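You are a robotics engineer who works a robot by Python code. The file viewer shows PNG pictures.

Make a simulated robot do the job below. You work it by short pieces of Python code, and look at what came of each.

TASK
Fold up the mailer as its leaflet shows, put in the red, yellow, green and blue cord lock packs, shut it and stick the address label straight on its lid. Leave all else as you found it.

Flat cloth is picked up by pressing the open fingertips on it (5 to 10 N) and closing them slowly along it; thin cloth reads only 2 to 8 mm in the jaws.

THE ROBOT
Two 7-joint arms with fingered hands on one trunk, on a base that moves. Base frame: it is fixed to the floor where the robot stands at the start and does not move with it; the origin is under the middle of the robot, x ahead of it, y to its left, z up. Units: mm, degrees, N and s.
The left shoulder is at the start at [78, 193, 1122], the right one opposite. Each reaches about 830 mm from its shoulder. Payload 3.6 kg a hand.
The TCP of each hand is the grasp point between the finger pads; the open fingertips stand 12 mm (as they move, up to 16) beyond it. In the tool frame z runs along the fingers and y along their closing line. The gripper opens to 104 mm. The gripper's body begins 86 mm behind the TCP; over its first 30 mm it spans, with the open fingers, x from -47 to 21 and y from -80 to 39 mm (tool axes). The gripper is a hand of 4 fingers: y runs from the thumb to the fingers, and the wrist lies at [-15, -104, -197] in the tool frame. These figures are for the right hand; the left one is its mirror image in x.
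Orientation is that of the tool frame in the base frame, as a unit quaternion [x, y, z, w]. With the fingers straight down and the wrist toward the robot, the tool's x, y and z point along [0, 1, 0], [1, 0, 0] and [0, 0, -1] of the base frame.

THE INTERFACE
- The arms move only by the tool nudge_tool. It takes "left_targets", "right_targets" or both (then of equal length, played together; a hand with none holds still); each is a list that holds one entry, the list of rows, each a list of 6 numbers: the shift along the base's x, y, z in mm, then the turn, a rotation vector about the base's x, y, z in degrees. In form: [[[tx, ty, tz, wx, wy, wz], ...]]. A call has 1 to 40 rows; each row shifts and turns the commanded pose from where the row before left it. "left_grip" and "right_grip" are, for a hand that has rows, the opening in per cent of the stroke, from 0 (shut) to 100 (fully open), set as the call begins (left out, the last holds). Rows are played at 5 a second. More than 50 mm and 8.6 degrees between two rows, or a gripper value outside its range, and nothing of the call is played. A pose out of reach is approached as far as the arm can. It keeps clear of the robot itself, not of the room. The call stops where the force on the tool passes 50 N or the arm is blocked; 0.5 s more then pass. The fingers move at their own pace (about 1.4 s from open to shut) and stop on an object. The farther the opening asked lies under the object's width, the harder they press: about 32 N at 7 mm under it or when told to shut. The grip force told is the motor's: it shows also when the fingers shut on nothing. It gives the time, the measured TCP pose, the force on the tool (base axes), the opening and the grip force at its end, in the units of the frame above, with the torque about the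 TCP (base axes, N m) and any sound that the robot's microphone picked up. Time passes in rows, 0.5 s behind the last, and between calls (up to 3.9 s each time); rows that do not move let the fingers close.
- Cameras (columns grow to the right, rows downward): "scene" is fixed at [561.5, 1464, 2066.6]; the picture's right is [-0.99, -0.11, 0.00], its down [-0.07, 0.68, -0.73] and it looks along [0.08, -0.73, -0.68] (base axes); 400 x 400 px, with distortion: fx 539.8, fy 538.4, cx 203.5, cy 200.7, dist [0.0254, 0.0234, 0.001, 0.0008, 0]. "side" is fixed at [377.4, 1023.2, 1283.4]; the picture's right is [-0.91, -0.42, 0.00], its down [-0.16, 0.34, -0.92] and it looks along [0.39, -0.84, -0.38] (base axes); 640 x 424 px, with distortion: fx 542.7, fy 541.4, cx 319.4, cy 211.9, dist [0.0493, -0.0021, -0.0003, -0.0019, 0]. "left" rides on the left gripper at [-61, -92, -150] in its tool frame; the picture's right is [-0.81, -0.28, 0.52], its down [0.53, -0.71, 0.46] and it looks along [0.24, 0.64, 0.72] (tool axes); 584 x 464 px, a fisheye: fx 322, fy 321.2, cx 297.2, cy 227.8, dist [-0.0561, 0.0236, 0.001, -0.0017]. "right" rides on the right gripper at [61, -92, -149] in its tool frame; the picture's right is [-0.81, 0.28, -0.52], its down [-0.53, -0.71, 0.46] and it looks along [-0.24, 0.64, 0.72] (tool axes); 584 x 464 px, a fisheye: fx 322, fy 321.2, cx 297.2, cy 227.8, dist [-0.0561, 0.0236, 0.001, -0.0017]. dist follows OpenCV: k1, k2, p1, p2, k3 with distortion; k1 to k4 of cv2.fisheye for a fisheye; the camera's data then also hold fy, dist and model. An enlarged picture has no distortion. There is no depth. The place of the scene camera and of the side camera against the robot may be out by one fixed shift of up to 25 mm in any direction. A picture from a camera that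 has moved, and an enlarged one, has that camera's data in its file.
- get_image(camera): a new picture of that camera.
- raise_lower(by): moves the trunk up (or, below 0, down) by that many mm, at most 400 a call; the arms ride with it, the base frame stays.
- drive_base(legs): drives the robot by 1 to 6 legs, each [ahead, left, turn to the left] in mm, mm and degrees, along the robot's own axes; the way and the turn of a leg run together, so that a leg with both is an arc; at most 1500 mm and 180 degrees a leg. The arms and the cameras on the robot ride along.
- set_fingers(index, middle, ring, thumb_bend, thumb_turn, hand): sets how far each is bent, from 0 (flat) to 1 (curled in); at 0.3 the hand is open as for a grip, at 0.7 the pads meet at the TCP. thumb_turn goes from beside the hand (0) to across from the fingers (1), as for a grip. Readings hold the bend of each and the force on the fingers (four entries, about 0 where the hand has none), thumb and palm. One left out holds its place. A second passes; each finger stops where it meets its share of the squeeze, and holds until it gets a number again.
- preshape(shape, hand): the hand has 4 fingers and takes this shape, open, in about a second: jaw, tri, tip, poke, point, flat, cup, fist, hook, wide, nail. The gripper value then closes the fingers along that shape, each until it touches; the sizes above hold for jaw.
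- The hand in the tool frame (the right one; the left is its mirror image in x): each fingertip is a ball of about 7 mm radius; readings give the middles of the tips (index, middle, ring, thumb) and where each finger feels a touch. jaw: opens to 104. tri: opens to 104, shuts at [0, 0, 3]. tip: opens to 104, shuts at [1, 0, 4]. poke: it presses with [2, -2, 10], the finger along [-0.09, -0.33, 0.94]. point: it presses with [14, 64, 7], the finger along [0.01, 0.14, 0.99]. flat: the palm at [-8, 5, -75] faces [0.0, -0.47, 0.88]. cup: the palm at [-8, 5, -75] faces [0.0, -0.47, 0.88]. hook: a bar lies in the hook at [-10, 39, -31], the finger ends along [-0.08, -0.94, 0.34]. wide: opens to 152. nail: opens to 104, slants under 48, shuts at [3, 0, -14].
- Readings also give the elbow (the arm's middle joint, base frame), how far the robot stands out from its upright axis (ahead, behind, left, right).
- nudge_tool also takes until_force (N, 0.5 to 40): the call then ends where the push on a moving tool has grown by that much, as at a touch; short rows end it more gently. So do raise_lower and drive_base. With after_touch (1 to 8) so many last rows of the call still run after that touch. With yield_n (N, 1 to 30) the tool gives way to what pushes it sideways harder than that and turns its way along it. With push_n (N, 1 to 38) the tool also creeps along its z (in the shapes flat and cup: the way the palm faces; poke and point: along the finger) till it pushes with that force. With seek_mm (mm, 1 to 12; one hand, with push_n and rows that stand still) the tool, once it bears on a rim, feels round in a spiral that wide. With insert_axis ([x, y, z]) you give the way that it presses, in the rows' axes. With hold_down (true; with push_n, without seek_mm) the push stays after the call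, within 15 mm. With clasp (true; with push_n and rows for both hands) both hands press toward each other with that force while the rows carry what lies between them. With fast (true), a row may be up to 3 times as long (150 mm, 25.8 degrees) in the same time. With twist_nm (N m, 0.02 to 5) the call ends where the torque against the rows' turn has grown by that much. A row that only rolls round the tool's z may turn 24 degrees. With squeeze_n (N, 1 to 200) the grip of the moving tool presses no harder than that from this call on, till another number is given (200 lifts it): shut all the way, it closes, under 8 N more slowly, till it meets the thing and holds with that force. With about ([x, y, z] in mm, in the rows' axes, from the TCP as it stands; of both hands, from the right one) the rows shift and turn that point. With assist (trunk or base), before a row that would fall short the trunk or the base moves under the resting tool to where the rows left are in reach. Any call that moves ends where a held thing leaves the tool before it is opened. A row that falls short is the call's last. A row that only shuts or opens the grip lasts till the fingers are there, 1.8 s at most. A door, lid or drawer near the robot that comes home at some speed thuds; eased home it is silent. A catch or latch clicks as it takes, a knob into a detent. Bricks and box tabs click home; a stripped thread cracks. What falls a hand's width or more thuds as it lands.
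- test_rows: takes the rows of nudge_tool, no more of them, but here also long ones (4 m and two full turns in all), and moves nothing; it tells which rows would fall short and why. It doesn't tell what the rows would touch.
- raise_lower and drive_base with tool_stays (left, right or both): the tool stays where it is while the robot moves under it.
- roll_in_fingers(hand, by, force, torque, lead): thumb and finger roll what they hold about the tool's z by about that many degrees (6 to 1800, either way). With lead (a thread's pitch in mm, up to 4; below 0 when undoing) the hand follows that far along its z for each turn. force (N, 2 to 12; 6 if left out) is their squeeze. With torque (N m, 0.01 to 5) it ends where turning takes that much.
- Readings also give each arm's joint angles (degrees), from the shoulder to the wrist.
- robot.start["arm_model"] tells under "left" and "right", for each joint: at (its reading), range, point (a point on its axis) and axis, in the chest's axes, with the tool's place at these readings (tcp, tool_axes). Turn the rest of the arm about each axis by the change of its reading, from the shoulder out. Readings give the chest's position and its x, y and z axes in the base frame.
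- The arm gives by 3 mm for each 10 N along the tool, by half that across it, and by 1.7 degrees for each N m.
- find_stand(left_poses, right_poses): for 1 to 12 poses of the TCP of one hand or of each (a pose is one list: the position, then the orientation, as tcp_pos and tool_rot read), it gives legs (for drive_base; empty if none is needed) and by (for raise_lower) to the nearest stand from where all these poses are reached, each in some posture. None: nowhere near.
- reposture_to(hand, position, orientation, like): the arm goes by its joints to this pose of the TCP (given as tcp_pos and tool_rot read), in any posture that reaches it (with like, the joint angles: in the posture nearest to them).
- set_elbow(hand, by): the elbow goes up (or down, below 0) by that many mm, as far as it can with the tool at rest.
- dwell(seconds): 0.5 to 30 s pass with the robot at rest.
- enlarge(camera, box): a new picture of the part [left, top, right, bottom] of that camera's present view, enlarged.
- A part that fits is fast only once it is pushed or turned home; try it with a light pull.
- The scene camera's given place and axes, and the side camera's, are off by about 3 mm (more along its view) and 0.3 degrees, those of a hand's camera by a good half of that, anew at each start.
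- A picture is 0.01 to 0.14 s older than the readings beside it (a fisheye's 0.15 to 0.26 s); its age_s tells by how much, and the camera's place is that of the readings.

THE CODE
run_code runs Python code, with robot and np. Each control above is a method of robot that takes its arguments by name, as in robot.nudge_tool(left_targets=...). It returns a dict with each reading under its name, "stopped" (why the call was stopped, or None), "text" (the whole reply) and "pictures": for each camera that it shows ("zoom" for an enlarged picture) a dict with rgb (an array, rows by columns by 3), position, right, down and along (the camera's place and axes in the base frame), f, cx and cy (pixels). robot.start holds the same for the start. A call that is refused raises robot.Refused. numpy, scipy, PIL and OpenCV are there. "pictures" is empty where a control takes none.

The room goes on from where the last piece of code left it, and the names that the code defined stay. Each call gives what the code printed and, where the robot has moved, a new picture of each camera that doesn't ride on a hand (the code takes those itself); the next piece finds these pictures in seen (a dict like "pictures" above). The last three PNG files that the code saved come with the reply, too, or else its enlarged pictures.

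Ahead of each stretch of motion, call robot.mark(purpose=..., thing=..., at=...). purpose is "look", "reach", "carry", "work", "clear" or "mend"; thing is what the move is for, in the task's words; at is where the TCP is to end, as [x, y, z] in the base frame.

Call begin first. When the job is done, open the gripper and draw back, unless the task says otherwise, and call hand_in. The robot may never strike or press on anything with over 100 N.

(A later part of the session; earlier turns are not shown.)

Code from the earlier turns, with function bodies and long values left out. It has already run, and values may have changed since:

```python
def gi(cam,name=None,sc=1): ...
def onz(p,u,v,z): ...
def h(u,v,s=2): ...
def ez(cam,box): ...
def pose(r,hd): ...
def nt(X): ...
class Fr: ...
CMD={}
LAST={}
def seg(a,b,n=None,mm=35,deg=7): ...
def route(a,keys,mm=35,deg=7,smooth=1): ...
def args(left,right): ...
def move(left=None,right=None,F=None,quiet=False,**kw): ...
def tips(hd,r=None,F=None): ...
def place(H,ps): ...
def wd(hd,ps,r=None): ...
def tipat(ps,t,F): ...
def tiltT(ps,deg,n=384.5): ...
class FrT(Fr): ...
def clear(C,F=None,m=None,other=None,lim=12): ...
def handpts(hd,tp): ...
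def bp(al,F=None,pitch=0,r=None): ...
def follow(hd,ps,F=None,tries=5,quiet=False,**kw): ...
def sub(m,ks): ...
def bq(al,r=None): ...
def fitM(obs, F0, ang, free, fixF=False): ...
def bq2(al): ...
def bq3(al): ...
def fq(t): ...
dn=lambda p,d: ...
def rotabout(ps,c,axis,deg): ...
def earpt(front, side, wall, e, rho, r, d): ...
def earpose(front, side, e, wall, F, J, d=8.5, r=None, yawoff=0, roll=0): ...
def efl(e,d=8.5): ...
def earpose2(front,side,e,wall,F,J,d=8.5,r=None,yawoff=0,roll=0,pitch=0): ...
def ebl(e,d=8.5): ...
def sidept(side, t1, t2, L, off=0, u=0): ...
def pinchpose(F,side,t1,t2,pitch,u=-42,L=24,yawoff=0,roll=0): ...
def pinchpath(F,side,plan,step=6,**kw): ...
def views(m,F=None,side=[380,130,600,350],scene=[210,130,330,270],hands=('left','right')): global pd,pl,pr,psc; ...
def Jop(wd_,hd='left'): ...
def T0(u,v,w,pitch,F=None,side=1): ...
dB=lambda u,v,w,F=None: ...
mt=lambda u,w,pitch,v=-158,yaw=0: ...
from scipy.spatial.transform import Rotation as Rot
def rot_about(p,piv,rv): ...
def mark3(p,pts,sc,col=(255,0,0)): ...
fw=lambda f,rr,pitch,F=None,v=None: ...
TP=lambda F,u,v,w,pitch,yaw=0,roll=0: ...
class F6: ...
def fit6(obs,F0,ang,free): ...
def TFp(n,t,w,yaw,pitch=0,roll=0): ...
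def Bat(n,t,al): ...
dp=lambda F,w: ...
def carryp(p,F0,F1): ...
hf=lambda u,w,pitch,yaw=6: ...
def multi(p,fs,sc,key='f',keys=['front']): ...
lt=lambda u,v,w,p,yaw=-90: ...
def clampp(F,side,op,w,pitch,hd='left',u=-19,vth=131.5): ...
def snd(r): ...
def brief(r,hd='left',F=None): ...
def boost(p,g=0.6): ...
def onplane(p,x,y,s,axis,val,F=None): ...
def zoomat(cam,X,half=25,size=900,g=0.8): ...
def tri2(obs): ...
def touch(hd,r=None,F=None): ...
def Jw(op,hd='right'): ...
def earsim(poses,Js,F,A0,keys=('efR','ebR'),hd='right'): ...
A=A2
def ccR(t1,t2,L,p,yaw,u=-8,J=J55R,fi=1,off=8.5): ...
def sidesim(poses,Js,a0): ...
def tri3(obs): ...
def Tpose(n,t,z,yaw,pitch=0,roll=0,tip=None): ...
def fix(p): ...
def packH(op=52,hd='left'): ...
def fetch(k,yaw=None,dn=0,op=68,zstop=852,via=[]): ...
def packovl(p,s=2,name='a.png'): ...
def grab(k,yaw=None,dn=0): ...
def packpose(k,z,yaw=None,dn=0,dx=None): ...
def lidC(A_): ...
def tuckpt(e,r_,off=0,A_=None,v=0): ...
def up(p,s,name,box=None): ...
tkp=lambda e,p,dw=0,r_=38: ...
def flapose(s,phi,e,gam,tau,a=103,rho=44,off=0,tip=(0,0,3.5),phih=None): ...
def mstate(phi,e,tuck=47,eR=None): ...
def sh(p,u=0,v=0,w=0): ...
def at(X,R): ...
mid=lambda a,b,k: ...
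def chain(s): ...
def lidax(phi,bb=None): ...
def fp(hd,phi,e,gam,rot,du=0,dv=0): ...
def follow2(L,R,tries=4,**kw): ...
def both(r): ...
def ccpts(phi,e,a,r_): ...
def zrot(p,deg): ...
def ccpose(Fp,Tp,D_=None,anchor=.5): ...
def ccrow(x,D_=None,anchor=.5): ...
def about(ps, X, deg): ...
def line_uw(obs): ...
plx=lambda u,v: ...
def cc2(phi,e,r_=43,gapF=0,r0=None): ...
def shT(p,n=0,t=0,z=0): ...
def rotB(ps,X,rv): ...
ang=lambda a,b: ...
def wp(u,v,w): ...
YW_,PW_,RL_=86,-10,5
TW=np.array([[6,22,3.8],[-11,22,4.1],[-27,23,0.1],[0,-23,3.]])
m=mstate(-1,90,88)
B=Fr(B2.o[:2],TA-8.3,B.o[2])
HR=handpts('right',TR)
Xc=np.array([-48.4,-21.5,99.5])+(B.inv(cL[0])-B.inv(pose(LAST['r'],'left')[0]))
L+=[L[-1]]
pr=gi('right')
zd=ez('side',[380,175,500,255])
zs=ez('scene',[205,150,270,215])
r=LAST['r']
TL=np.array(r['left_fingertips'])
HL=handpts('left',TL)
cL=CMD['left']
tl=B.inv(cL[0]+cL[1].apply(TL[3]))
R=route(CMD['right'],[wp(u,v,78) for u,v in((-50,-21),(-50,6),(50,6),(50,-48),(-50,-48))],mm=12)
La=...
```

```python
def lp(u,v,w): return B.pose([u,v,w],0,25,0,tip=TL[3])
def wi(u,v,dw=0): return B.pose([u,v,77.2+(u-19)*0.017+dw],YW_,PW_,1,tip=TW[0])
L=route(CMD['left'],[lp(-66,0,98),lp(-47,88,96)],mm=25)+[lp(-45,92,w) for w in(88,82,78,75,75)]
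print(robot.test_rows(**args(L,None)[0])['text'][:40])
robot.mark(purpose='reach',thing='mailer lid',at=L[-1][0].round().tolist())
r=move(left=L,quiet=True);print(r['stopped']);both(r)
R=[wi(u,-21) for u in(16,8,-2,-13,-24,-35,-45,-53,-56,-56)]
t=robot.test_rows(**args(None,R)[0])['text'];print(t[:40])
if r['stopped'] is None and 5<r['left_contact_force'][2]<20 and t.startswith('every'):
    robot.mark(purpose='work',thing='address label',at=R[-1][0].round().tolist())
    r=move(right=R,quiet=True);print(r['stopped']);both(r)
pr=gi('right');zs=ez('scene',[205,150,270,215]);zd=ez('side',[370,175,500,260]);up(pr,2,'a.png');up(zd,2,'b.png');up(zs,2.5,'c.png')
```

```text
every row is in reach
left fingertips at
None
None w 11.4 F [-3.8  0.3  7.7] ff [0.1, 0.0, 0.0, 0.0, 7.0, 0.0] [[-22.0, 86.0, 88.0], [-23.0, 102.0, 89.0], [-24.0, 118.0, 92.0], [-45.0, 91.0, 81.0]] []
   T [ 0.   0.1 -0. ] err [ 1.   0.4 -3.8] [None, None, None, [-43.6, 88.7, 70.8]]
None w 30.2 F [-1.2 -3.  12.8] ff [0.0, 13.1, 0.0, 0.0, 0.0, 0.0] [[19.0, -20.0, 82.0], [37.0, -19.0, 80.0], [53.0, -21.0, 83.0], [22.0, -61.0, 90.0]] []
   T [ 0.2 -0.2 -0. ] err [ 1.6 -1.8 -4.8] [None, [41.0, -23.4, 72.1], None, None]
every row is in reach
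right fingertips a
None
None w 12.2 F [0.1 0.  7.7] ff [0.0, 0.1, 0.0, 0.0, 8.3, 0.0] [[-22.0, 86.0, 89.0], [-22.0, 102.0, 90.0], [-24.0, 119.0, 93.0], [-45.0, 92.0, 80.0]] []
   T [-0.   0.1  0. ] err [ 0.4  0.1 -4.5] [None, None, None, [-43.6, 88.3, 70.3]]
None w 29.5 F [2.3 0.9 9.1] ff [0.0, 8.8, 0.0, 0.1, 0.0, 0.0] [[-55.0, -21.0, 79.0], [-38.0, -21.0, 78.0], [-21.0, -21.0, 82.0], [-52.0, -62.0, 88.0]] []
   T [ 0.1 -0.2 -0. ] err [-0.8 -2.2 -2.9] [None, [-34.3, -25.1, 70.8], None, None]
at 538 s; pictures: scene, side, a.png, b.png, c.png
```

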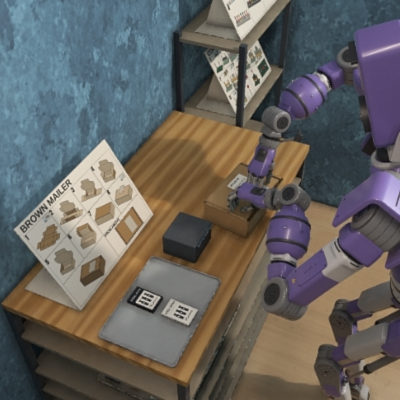

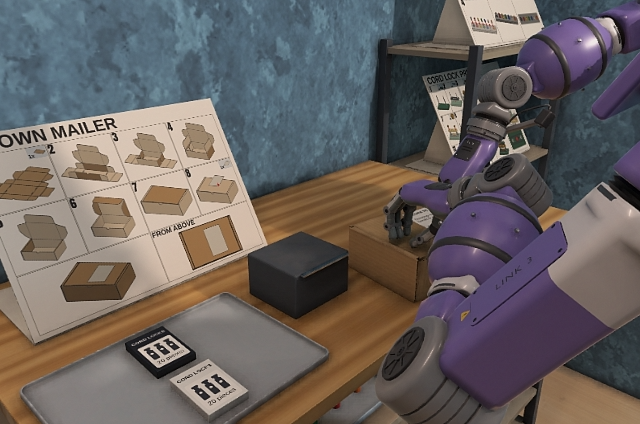

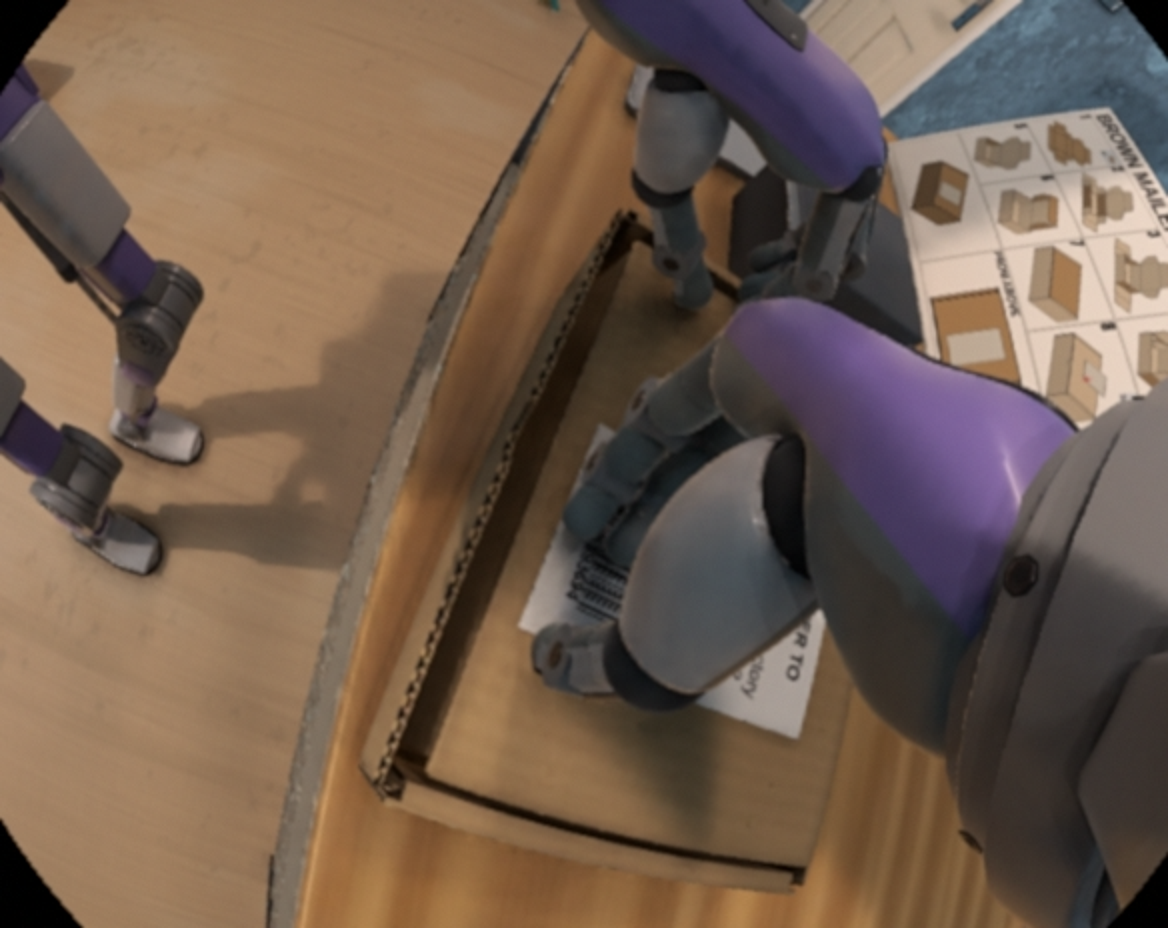

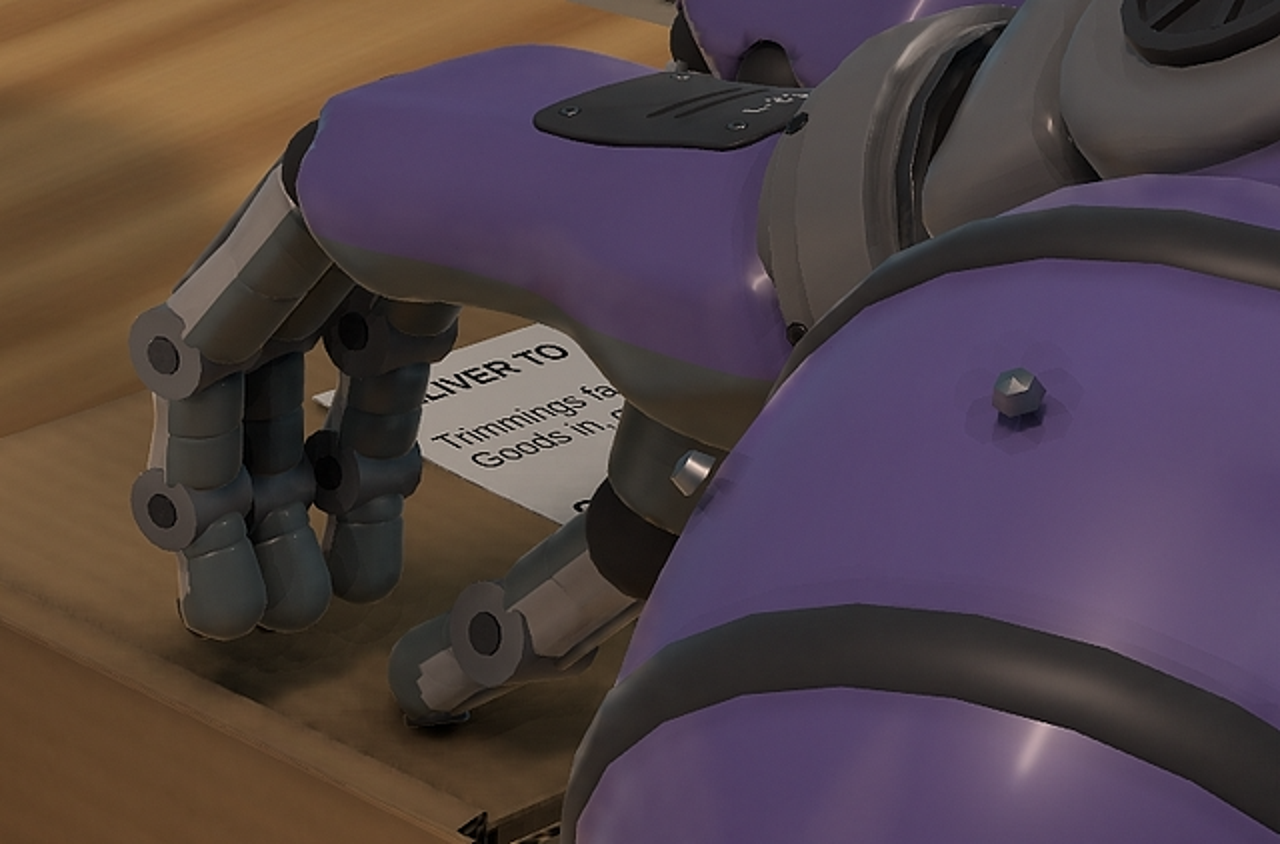

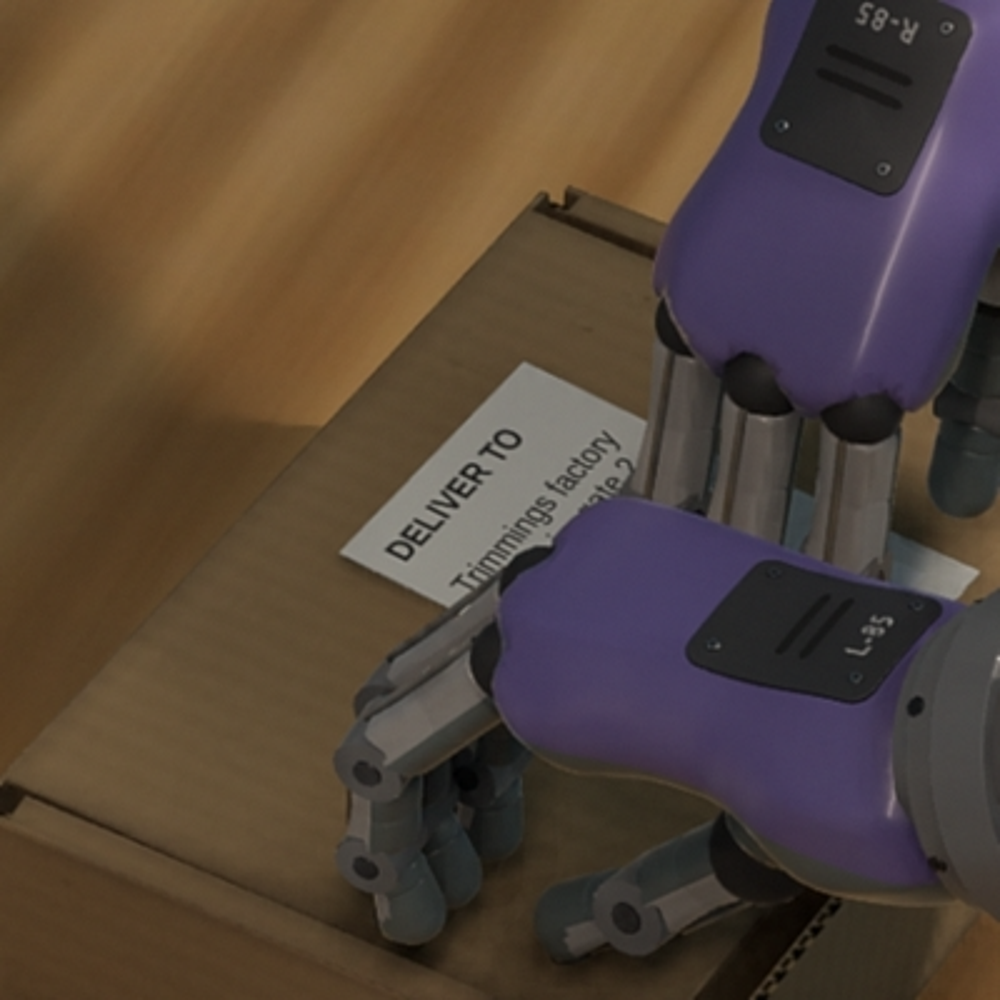

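```python
def wj(u,v,dw=0,rl=-3.5): return B.pose([u,v,77.0+(u-19)*0.02+dw],YW_,PW_,rl,tip=TW[0])
R=route(CMD['right'],[wj(-60,-15),wj(-60,7),wj(49,5),wj(49,-49),wj(-60,-47)],mm=11)+[wj(-60,-47)]
t=robot.test_rows(**args(None,R)[0])['text'];print(len(R),t[:200])
HL=handpts('left',np.array(LAST['r']['left_fingertips']))
print([clear(place(HL,CMD['left']),other=place(HR,p)) for p in R[:8]])
if t.startswith('every'):
    robot.mark(purpose='work',thing='address label',at=R[-1][0].round().tolist())
    r=move(right=R,quiet=True);print(r['stopped']);both(r)
pr=gi('right');zs=ez('scene',[205,150,270,215]);zd=ez('side',[370,175,500,260]);up(pr,2,'a.png');up(zd,2,'b.png');up(zs,2.5,'c.png')
```

```text
30 every row is in reach
right fingertips at the last pose, as now bent (base frame): [[486.0, 129.0, 897.0], [501.0, 121.0, 898.0], [515.0, 115.0, 903.0], [470.0, 90.0, 907.0]]
[[], [], ['OTHER:palm 34'], ['OTHER:palm 29'], ['OTHER:palm 29'], ['OTHER:indexM 30'], ['OTHER:palm 33'], ['OTHER:palm 36']]
None
None w 10.8 F [-3.3  3.3  8.9] ff [0.0, 0.0, 0.0, 0.0, 8.8, 0.0] [[-23.0, 87.0, 89.0], [-24.0, 104.0, 90.0], [-26.0, 120.0, 93.0], [-47.0, 92.0, 80.0]] []
   T [ 0.   0.1 -0. ] err [ 2.2 -1.  -4.7] [None, None, None, [-46.0, 89.5, 69.6]]
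None w 30.1 F [ 3.6 -0.5 11. ] ff [11.6, 0.0, 0.0, 0.0, 0.0, 0.0] [[-61.0, -44.0, 78.0], [-45.0, -45.0, 79.0], [-28.0, -45.0, 84.0], [-59.0, -87.0, 88.0]] []
   T [ 0.2  0.  -0.1] err [ 1.7 -3.5 -3.3] [[-64.9, -43.8, 70.2], None, None, None]
at 544 s; pictures: scene, side, a.png, b.png, c.png
```

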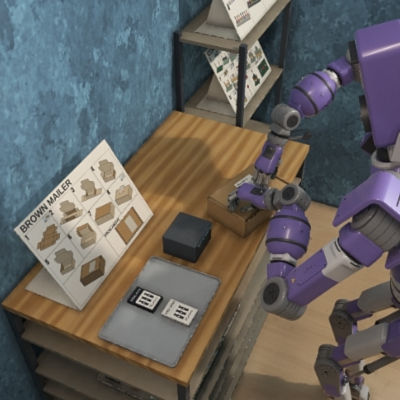

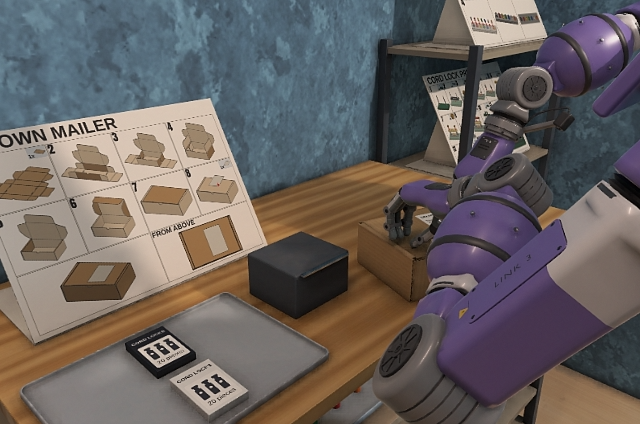

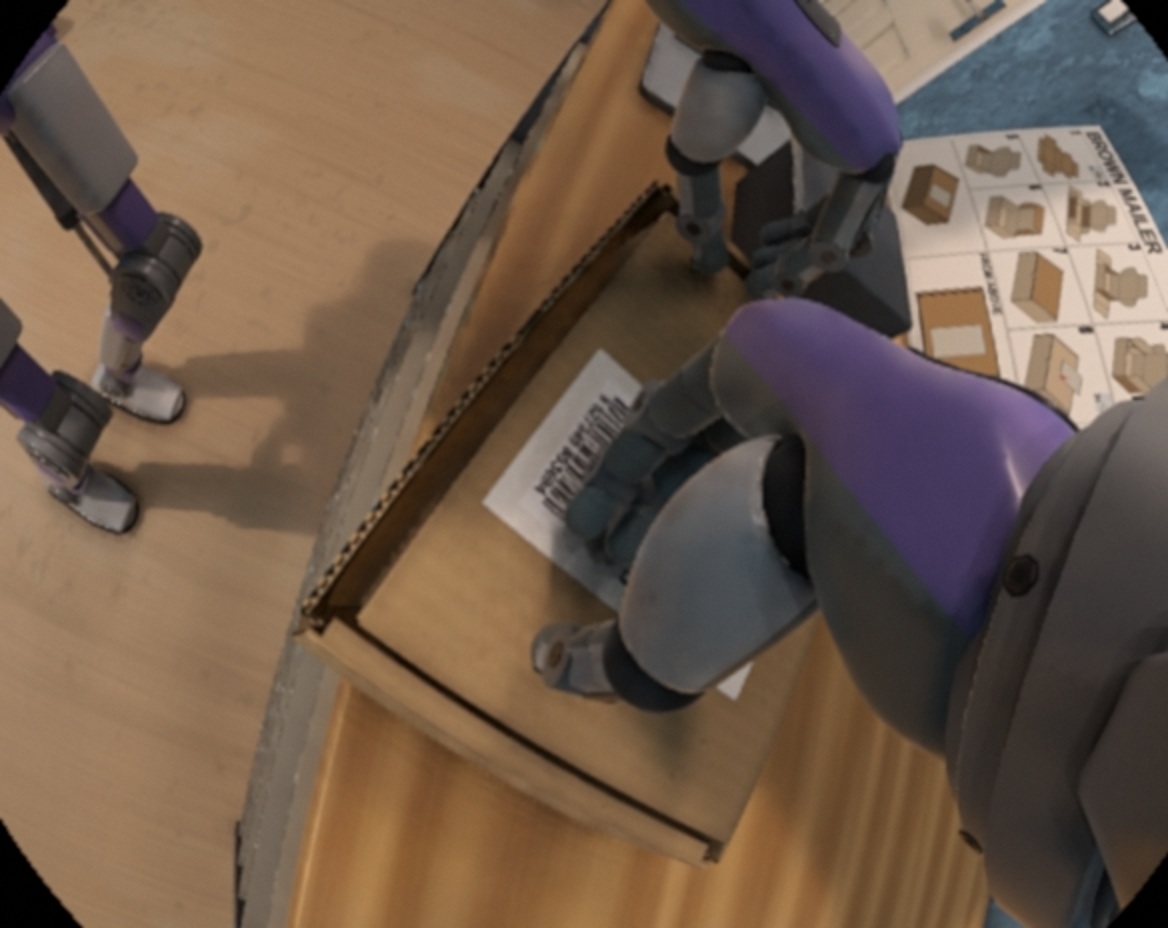

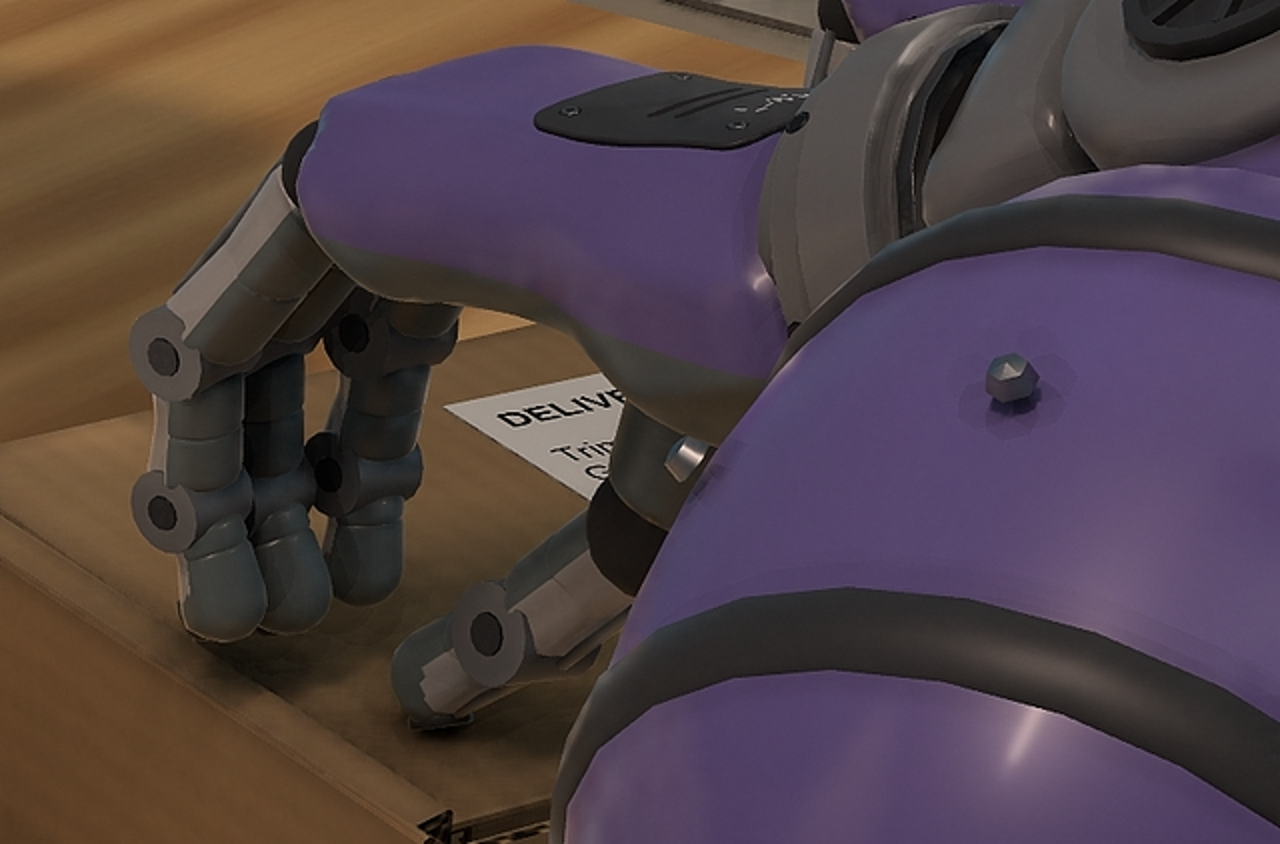

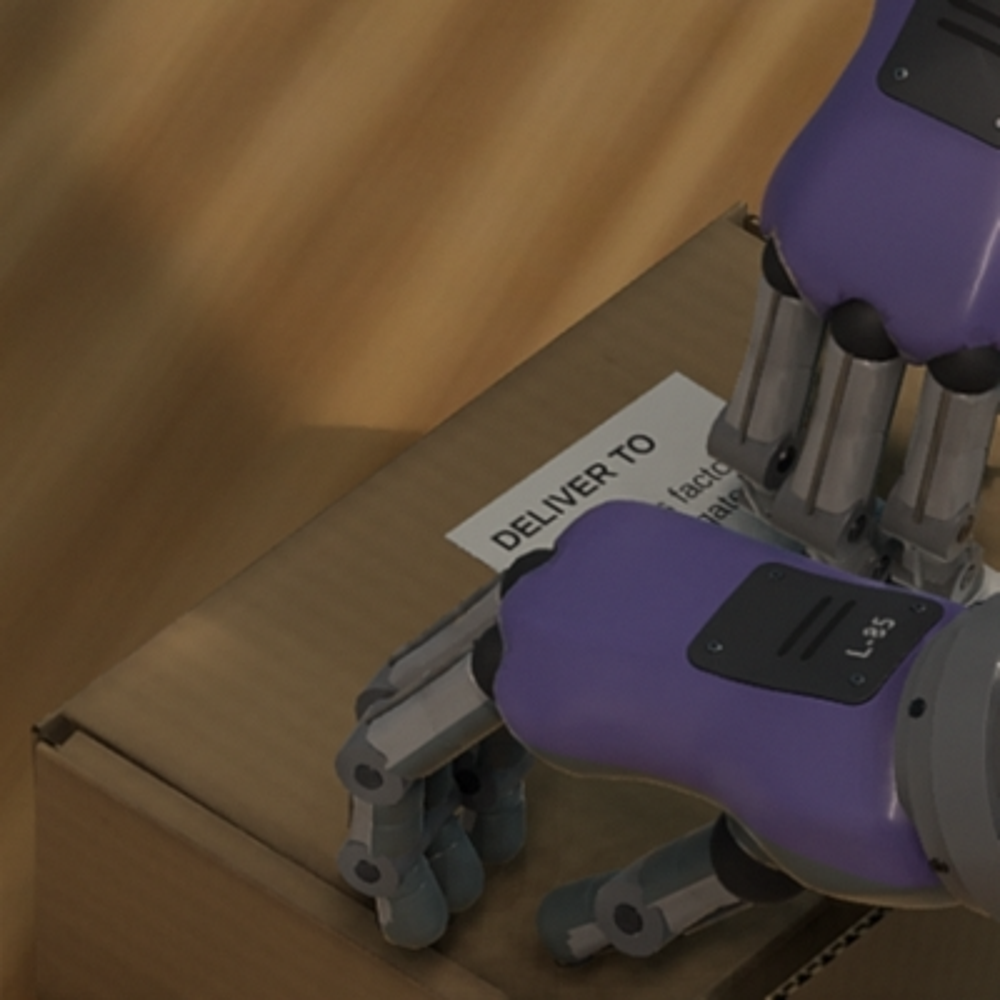

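```python
obs=[(pr,357,617,2,'lid',(302.5,-111)),(pr,719,848,2,'lid',(151,-111)),(zs,60,712,2.5,'lid',(151,111)),(zs,738,208,2.5,'lid',(151,-111))]
B3,A3=fitM(obs,B,dict(A,lid=181-A['b'],dL=90,dR=90,tuck=88),[])
for c in((-77,-122),(-77,122),(77,122),(77,-122)):print(c,nt(B3.P([[c[0],c[1],0]])[0]))
for nm,(p,u,v,s,w) in dict(farL=(zs,444,535,2.5,75.5),farR=(zs,677,372,2.5,75.5),nearL=(pr,600,349,2,73),nearR=(pr,483,502,2,73),farR2=(pr,737,699,2,75)).items():
    print(nm,B3.inv(onz(p,*h(u,v,s),B.o[2]+w)).round(1))
print(touch('left',F=B3),touch('right',F=B3),tips('right',F=B3).round(),tips('left',F=B3).round())
print([nt(x).round() if hasattr(nt(x),'round') else nt(x) for x in tips('right')])
```

```text
frame n,t [472.6 306.8] ang -19.2 {'f': 85.5, 'b': 90.0, 'dL': 90.0, 'ebL': 90.0, 'efL': 90.0, 'ebR': 90.0, 'sL': 90.0, 'iL': 180.0, 'sR': 90.0, 'efR': 90.0, 'iR': 180.0, 'lid': 91.0, 'tuck': 88.0, 'dR': 90.0} res [1.3 1.8 1.4 2.8]
(-77, -122) [359.8 216.8 823.8]
(-77, 122) [439.9 447.3 823.8]
(77, 122) [585.4 396.7 823.8]
(77, -122) [505.2 166.2 823.8]
farL [53.9 16.6 75.5]
farR [ 52.5 -59.3  75.5]
nearL [-62.   14.8  73. ]
nearR [-63.  -59.7  73. ]
farR2 [ 51.  -59.9  75. ]
[None, None, None, [-47.5, 90.1, 69.6]] [[-40.9, -44.4, 70.2], None, None, None] [[-37. -44.  78.]
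 [-21. -42.  79.]
 [ -5. -39.  84.]
 [-27. -86.  88.]] [[-25.  92.  89.]
 [-28. 108.  90.]
 [-33. 124.  93.]
 [-49.  92.  80.]]
[array([423., 278., 902.]), array([439., 274., 903.]), array([455., 271., 908.]), array([419., 235., 912.])]
at 544 s; pictures: none, as the robot has not moved
```

```python
r=LAST['r'];TR=np.array(r['right_fingertips']);HR=handpts('right',TR);cR=CMD['right']
m=mstate(-1,90,88)
def rq(u,v,w,rl=3): 
    R_=B.pose([0,0,0],YW_-4,PW_,rl)[1];return (B3.P([[u,v,w]])[0]-R_.apply(TR[2]),R_)
print(B3.inv(cR[0]+cR[1].apply(TR[2])))
keys=[sh(cR,-3,0,12),rq(-96,-62,98),rq(-110,-68,80),rq(-108,-70,60)]
R1=route(cR,keys,mm=22)
for p in R1:print(B3.inv(p[0]+p[1].apply(TR[2])).round(),wd('right',[p]),clear(place(HR,p),B3,m,other=place(HL,CMD['left'])))
for u in(-100,-96,-94,-92):print(u,clear(place(HR,rq(u,-70,60)),B3,m))
R2=[rq(u,-70,60) for u in np.linspace(-100,-38,8)]
print(robot.test_rows(**args(None,R1+R2)[0])['text'])
piv=B3.P([[-47.5,90,0]])[0]
def turned(a):
    Q=Rot.from_euler('z',a,degrees=True);o=piv+Q.apply(B3.o-piv);return Fr(o[:2],B3.a+a,B3.o[2])
for a in(15,17,19):
    F=turned(a);print(a,clear(place(HR,R2[-1]),F,m),[nt(F.P([[c[0],c[1],0]])[0])[:2] for c in((-77,-122),(-77,122),(77,122))],F.inv(R2[-1][0]+R2[-1][1].apply(TR[2])).round())
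```

```text
[ -2.5 -42.1  80.9]
[ -9. -43.  90.] [354] ['lid:indexD 4']
[-23. -46.  94.] [341] ['lid:indexD 9']
[-42. -50.  95.] [326] ['front:indexD 11', 'lid:indexD 11', 'tuck:indexD 11']
[-60. -54.  96.] [311] ['front:middleD 12']
[-78. -58.  97.] [296] []
[-93. -62.  96.] [283] ['OTHER:palm 35']
[-103.  -65.   89.] [275] ['OTHER:palm 32']
[-108.  -68.   77.] [273] ['OTHER:palm 35']
[-108.  -70.   60.] [278] []
-100 ['front:ringM 7']
-96 ['front:ringM 3']
-94 ['front:ringM 1', 'lid:ringM 12', 'tuck:ringM 12']
-92 ['front:ringM -1', 'lid:ringM 10', 'tuck:ringM 10']
every row is in reach
right fingertips at the last pose, as now bent (base frame): [[442.0, 132.0, 880.0], [456.0, 122.0, 879.0], [470.0, 114.0, 882.0], [423.0, 93.0, 889.0]]
15 ['front:ringD -6', 'lid:ringM -6', 'tuck:ringM -6'] [array([412.4, 198.1]), array([430.2, 441.4]), array([583.7, 430.2])] [-80. -67.  60.]
17 ['front:ringD -9', 'lid:ringM -2', 'tuck:ringM -2'] [array([419.7, 196.6]), array([429. , 440.5]), array([582.9, 434.6])] [-85. -66.  60.]
19 ['front:ringM -8', 'lid:ringM 3', 'tuck:ringM 3'] [array([427.1, 195.5]), array([427.8, 439.4]), array([581.8, 439. ])] [-91. -64.  60.]
at 544 s; pictures: scene, side
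```

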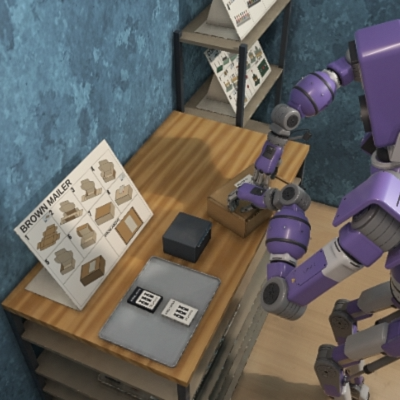

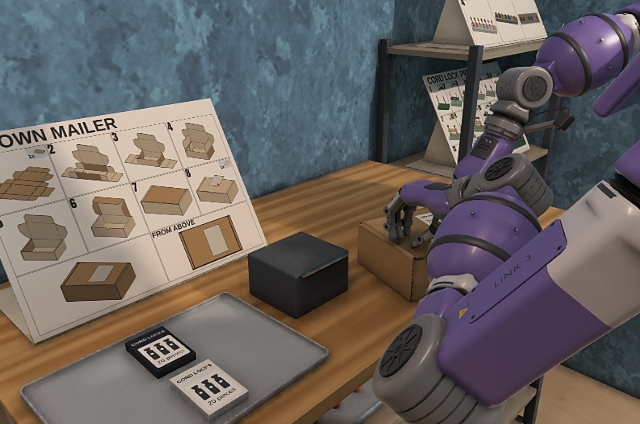

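```python
keys=[sh(cR,-3,0,13),rq(-92,-66,100),rq(-110,-72,82),rq(-106,-74,60)]
R1=route(cR,keys,mm=22)
R2=[rq(u,-74,60) for u in(-98,-91,-83,-75,-67,-60,-54,-51,-51)]
t=robot.test_rows(**args(None,R1+R2)[0])['text'];print(t[:40])
print([clear(place(HR,p),B3,m,lim=5) for p in R1])
robot.mark(purpose='mend',thing='mailer',at=R2[-1][0].round().tolist())
r=move(right=R1+R2,quiet=True);print(r['stopped']);both(r)
pr=gi('right');zs=ez('scene',[200,145,275,220]);zd=ez('side',[340,175,500,300]);up(pr,2,'a.png');up(zd,2,'b.png');up(zs,2.5,'c.png')
```

```text
every row is in reach
right fingertips a
[[], [], [], [], [], [], [], [], [], []]
None
None w 12.4 F [3.  1.2 7. ] ff [0.1, 0.0, 0.1, 0.0, 7.6, 0.0] [[-21.0, 87.0, 88.0], [-21.0, 103.0, 88.0], [-23.0, 119.0, 91.0], [-44.0, 94.0, 79.0]] []
   T [0. 0. 0.] err [-0.3 -0.7 -3. ] [None, None, None, [-42.4, 90.9, 68.6]]
None w 29.4 F [-3.5 -1.1  2.6] ff [0.1, 0.0, 4.2, 0.0, 0.1, 0.0] [[-118.0, -64.0, 56.0], [-102.0, -67.0, 56.0], [-86.0, -68.0, 57.0], [-119.0, -107.0, 66.0]] []
   T [ 0.1 -0.1  0.1] err [ 4.7 -2.3  1. ] [None, None, [-74.3, -50.0, 73.4], None]
at 549 s; pictures: scene, side, a.png, b.png, c.png
```

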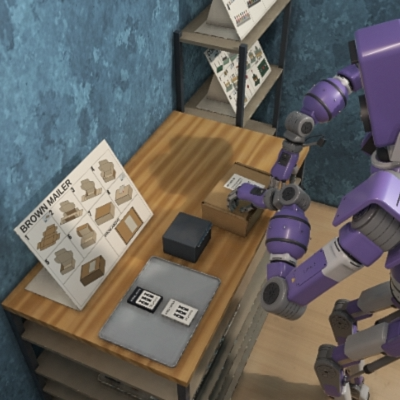

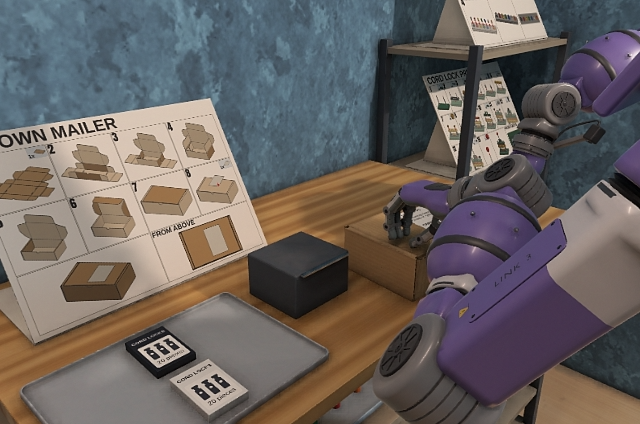

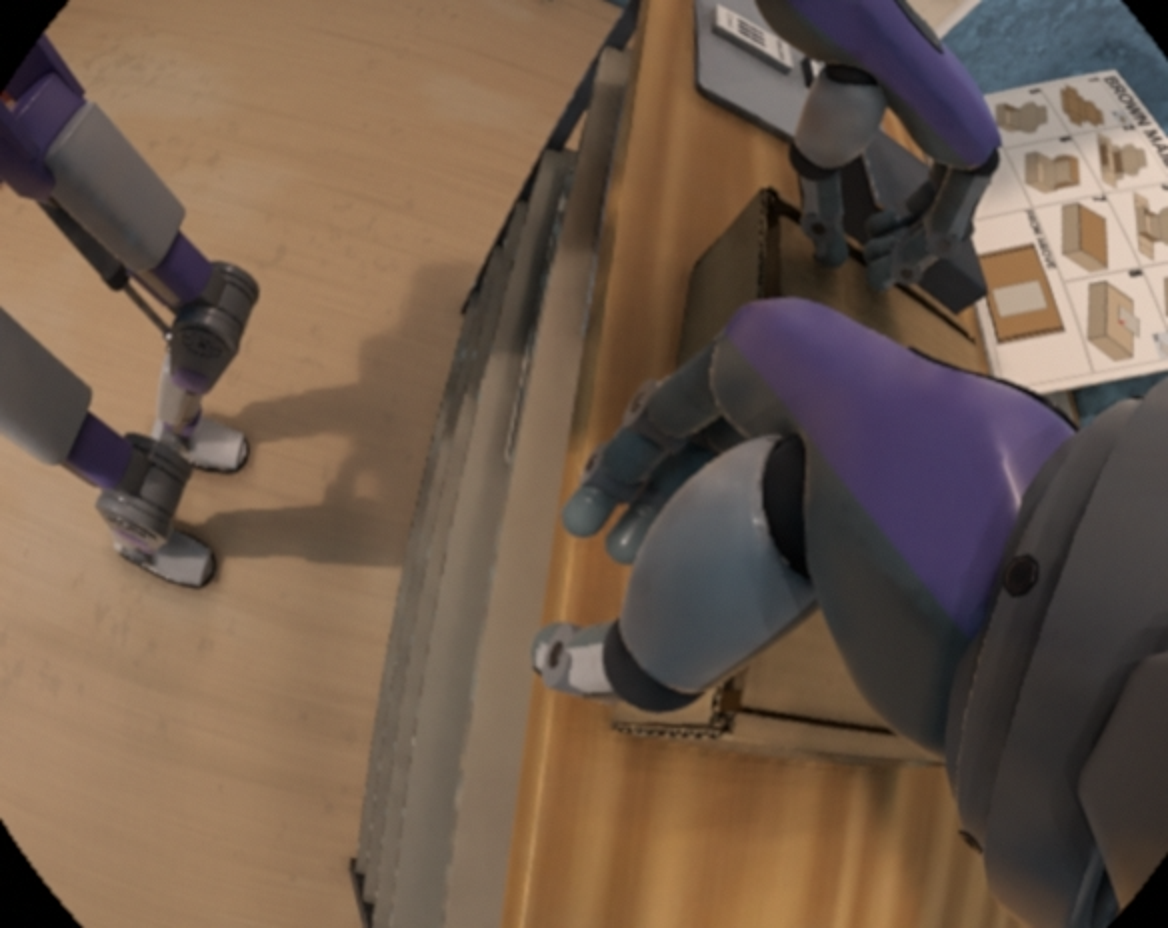

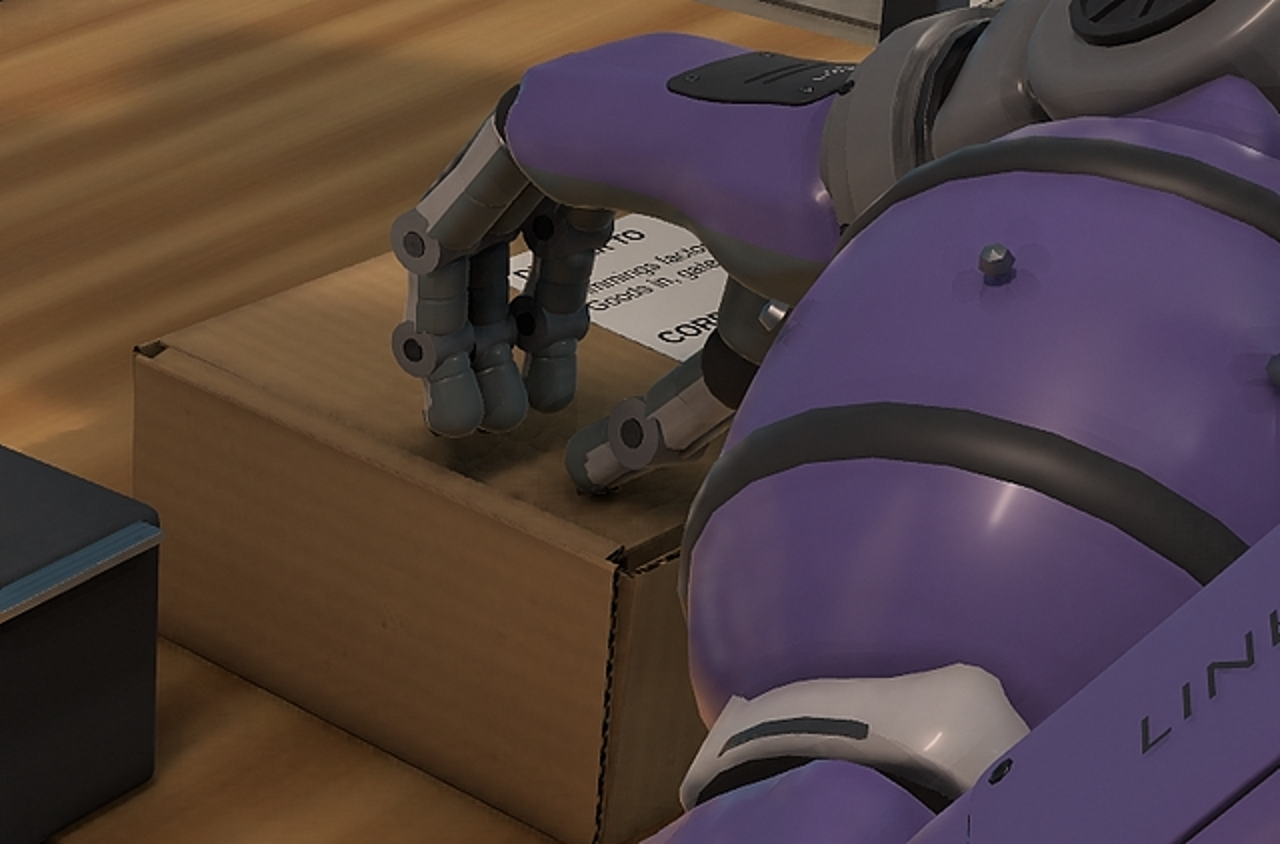

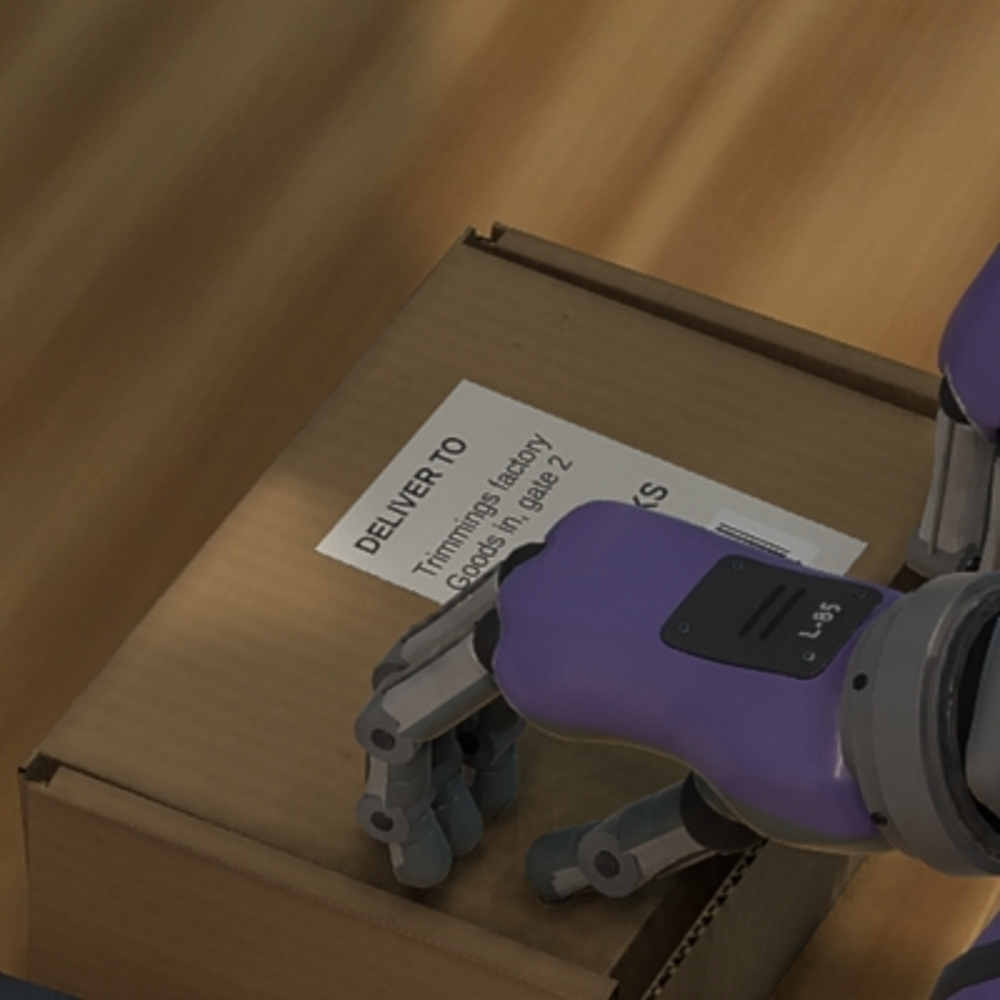

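```python
cL=CMD['left'];cR=CMD['right']
L1=[sh(cL,0,0,6),sh(cL,0,2,18),sh(cL,-2,6,36)];R1=[sh(cR,-9,0,2),sh(cR,-15,-4,14),sh(cR,-17,-12,34)]
Lf=B.pose([-85,170,190],-5,42,0);Rf=B.pose([-85,-195,175],70,0,0)
L2=seg(L1[-1],Lf,6);R2=seg(R1[-1],Rf,6)
print(wd('left',L2),wd('right',R2))
t=robot.test_rows(**args(L1+L2,R1+R2)[0])['text'];print(t)
HLo=handpts('left',np.array([[-6,59,3],[11,59,4],[28,60,0],[0,-60,2]]));HRo=handpts('right',np.array([[6,59,3],[-11,59,4],[-28,60,0],[0,-60,2]]))
Bn=turned(15)
print([clear(place(HLo,p),Bn,m) for p in L2]);print([clear(place(HRo,p),Bn,m) for p in R2])
```

```text
[287, 269, 251, 235, 220, 206] [309, 313, 319, 326, 334, 344]
left hand would fall short: row 7, 8, 9 (row 7: joint 4 at its end (1 is at the shoulder); short by 8.0 mm and 1.0 degrees; the last pose is in reach with the trunk moved by 50.0 mm; with assist the robot looks for a place from which the rows are in reach)
left fingertips at the last pose, as now bent (base frame): [[568.0, 323.0, 1018.0], [577.0, 337.0, 1019.0], [583.0, 352.0, 1022.0], [555.0, 338.0, 1004.0]]
right fingertips at the last pose, as now bent (base frame): [[410.0, 28.0, 993.0], [422.0, 16.0, 993.0], [433.0, 5.0, 996.0], [382.0, -6.0, 994.0]]
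[[], [], [], [], [], []]
[[], [], [], [], [], []]
at 549 s; pictures: scene, side
```

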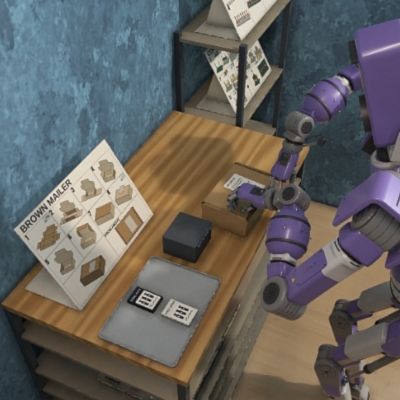

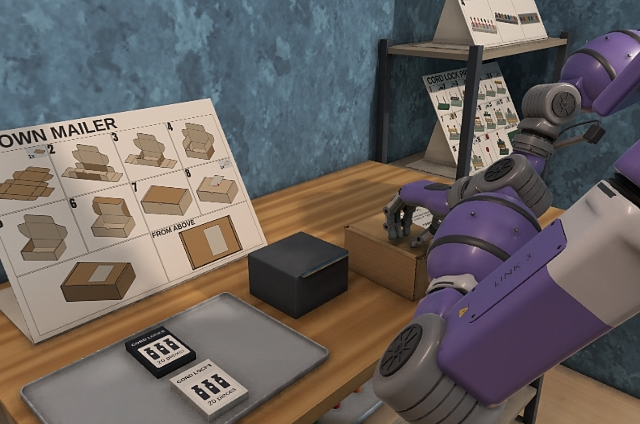

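```python
best=None
for at_,yaw,pit in(([-45,150,185],0,55),([-30,150,185],0,55),([-30,140,180],5,60),([-20,130,180],0,50)):
    Lf=B.pose(at_,yaw,pit,0);L2=seg(L1[-1],Lf,6)
    t=robot.test_rows(**args(L1+L2,R1+R2)[0])['text'];c=[clear(place(HLo,p),Bn,m) for p in L2]
    print(at_,wd('left',L2),t[:30],c)
    if best is None and t.startswith('every') and min(wd('left',L2))>=255 and not any(c):best=L2
if best is not None:
    robot.mark(purpose='clear',thing='mailer',at=best[-1][0].round().tolist())
    r=move(left=L1,right=R1,quiet=True);print(r['stopped'])
    r=move(left=best+best[-1:],right=R2+R2[-1:],left_grip=100,right_grip=70,quiet=True);print(r['stopped']);both(r)
    pr=gi('right');zs=ez('scene',[200,150,280,230]);zd=ez('side',[335,185,515,305]);up(pr,2,'a.png');up(zd,2,'b.png');up(zs,2.5,'c.png')
```

```text
[-45, 150, 185] [294, 284, 277, 271, 267, 266] every row is in reach
left fin [[], [], [], [], [], []]
[-30, 150, 185] [296, 288, 282, 279, 277, 277] every row is in reach
left fin [[], [], [], [], [], []]
[-30, 140, 180] [298, 293, 291, 291, 294, 300] every row is in reach
left fin [[], [], [], [], [], []]
[-20, 130, 180] [300, 294, 290, 288, 286, 286] every row is in reach
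left fin [[], [], [], [], [], []]
None
None
None w 103.3 F [ 0.  -0.1 -0.9] ff [0.0, 0.0, 0.0, 0.0, 0.1, 0.1] [[-11.0, 142.0, 231.0], [-10.0, 159.0, 231.0], [-12.0, 175.0, 234.0], [-80.0, 149.0, 135.0]] []
   T [-0.  0. -0.] err [ 2.   1.1 -0.1] None
None w 105.1 F [ 1.  -1.2  0.4] ff [0.1, 0.0, 0.0, 0.1, 0.1, 0.0] [[-72.0, -136.0, 170.0], [-56.0, -142.0, 170.0], [-40.0, -147.0, 172.0], [-108.0, -252.0, 173.0]] []
   T [0. 0. 0.] err [ 2.5 -0.4  1.9] None
at 552 s; pictures: scene, side, a.png, b.png, c.png
```

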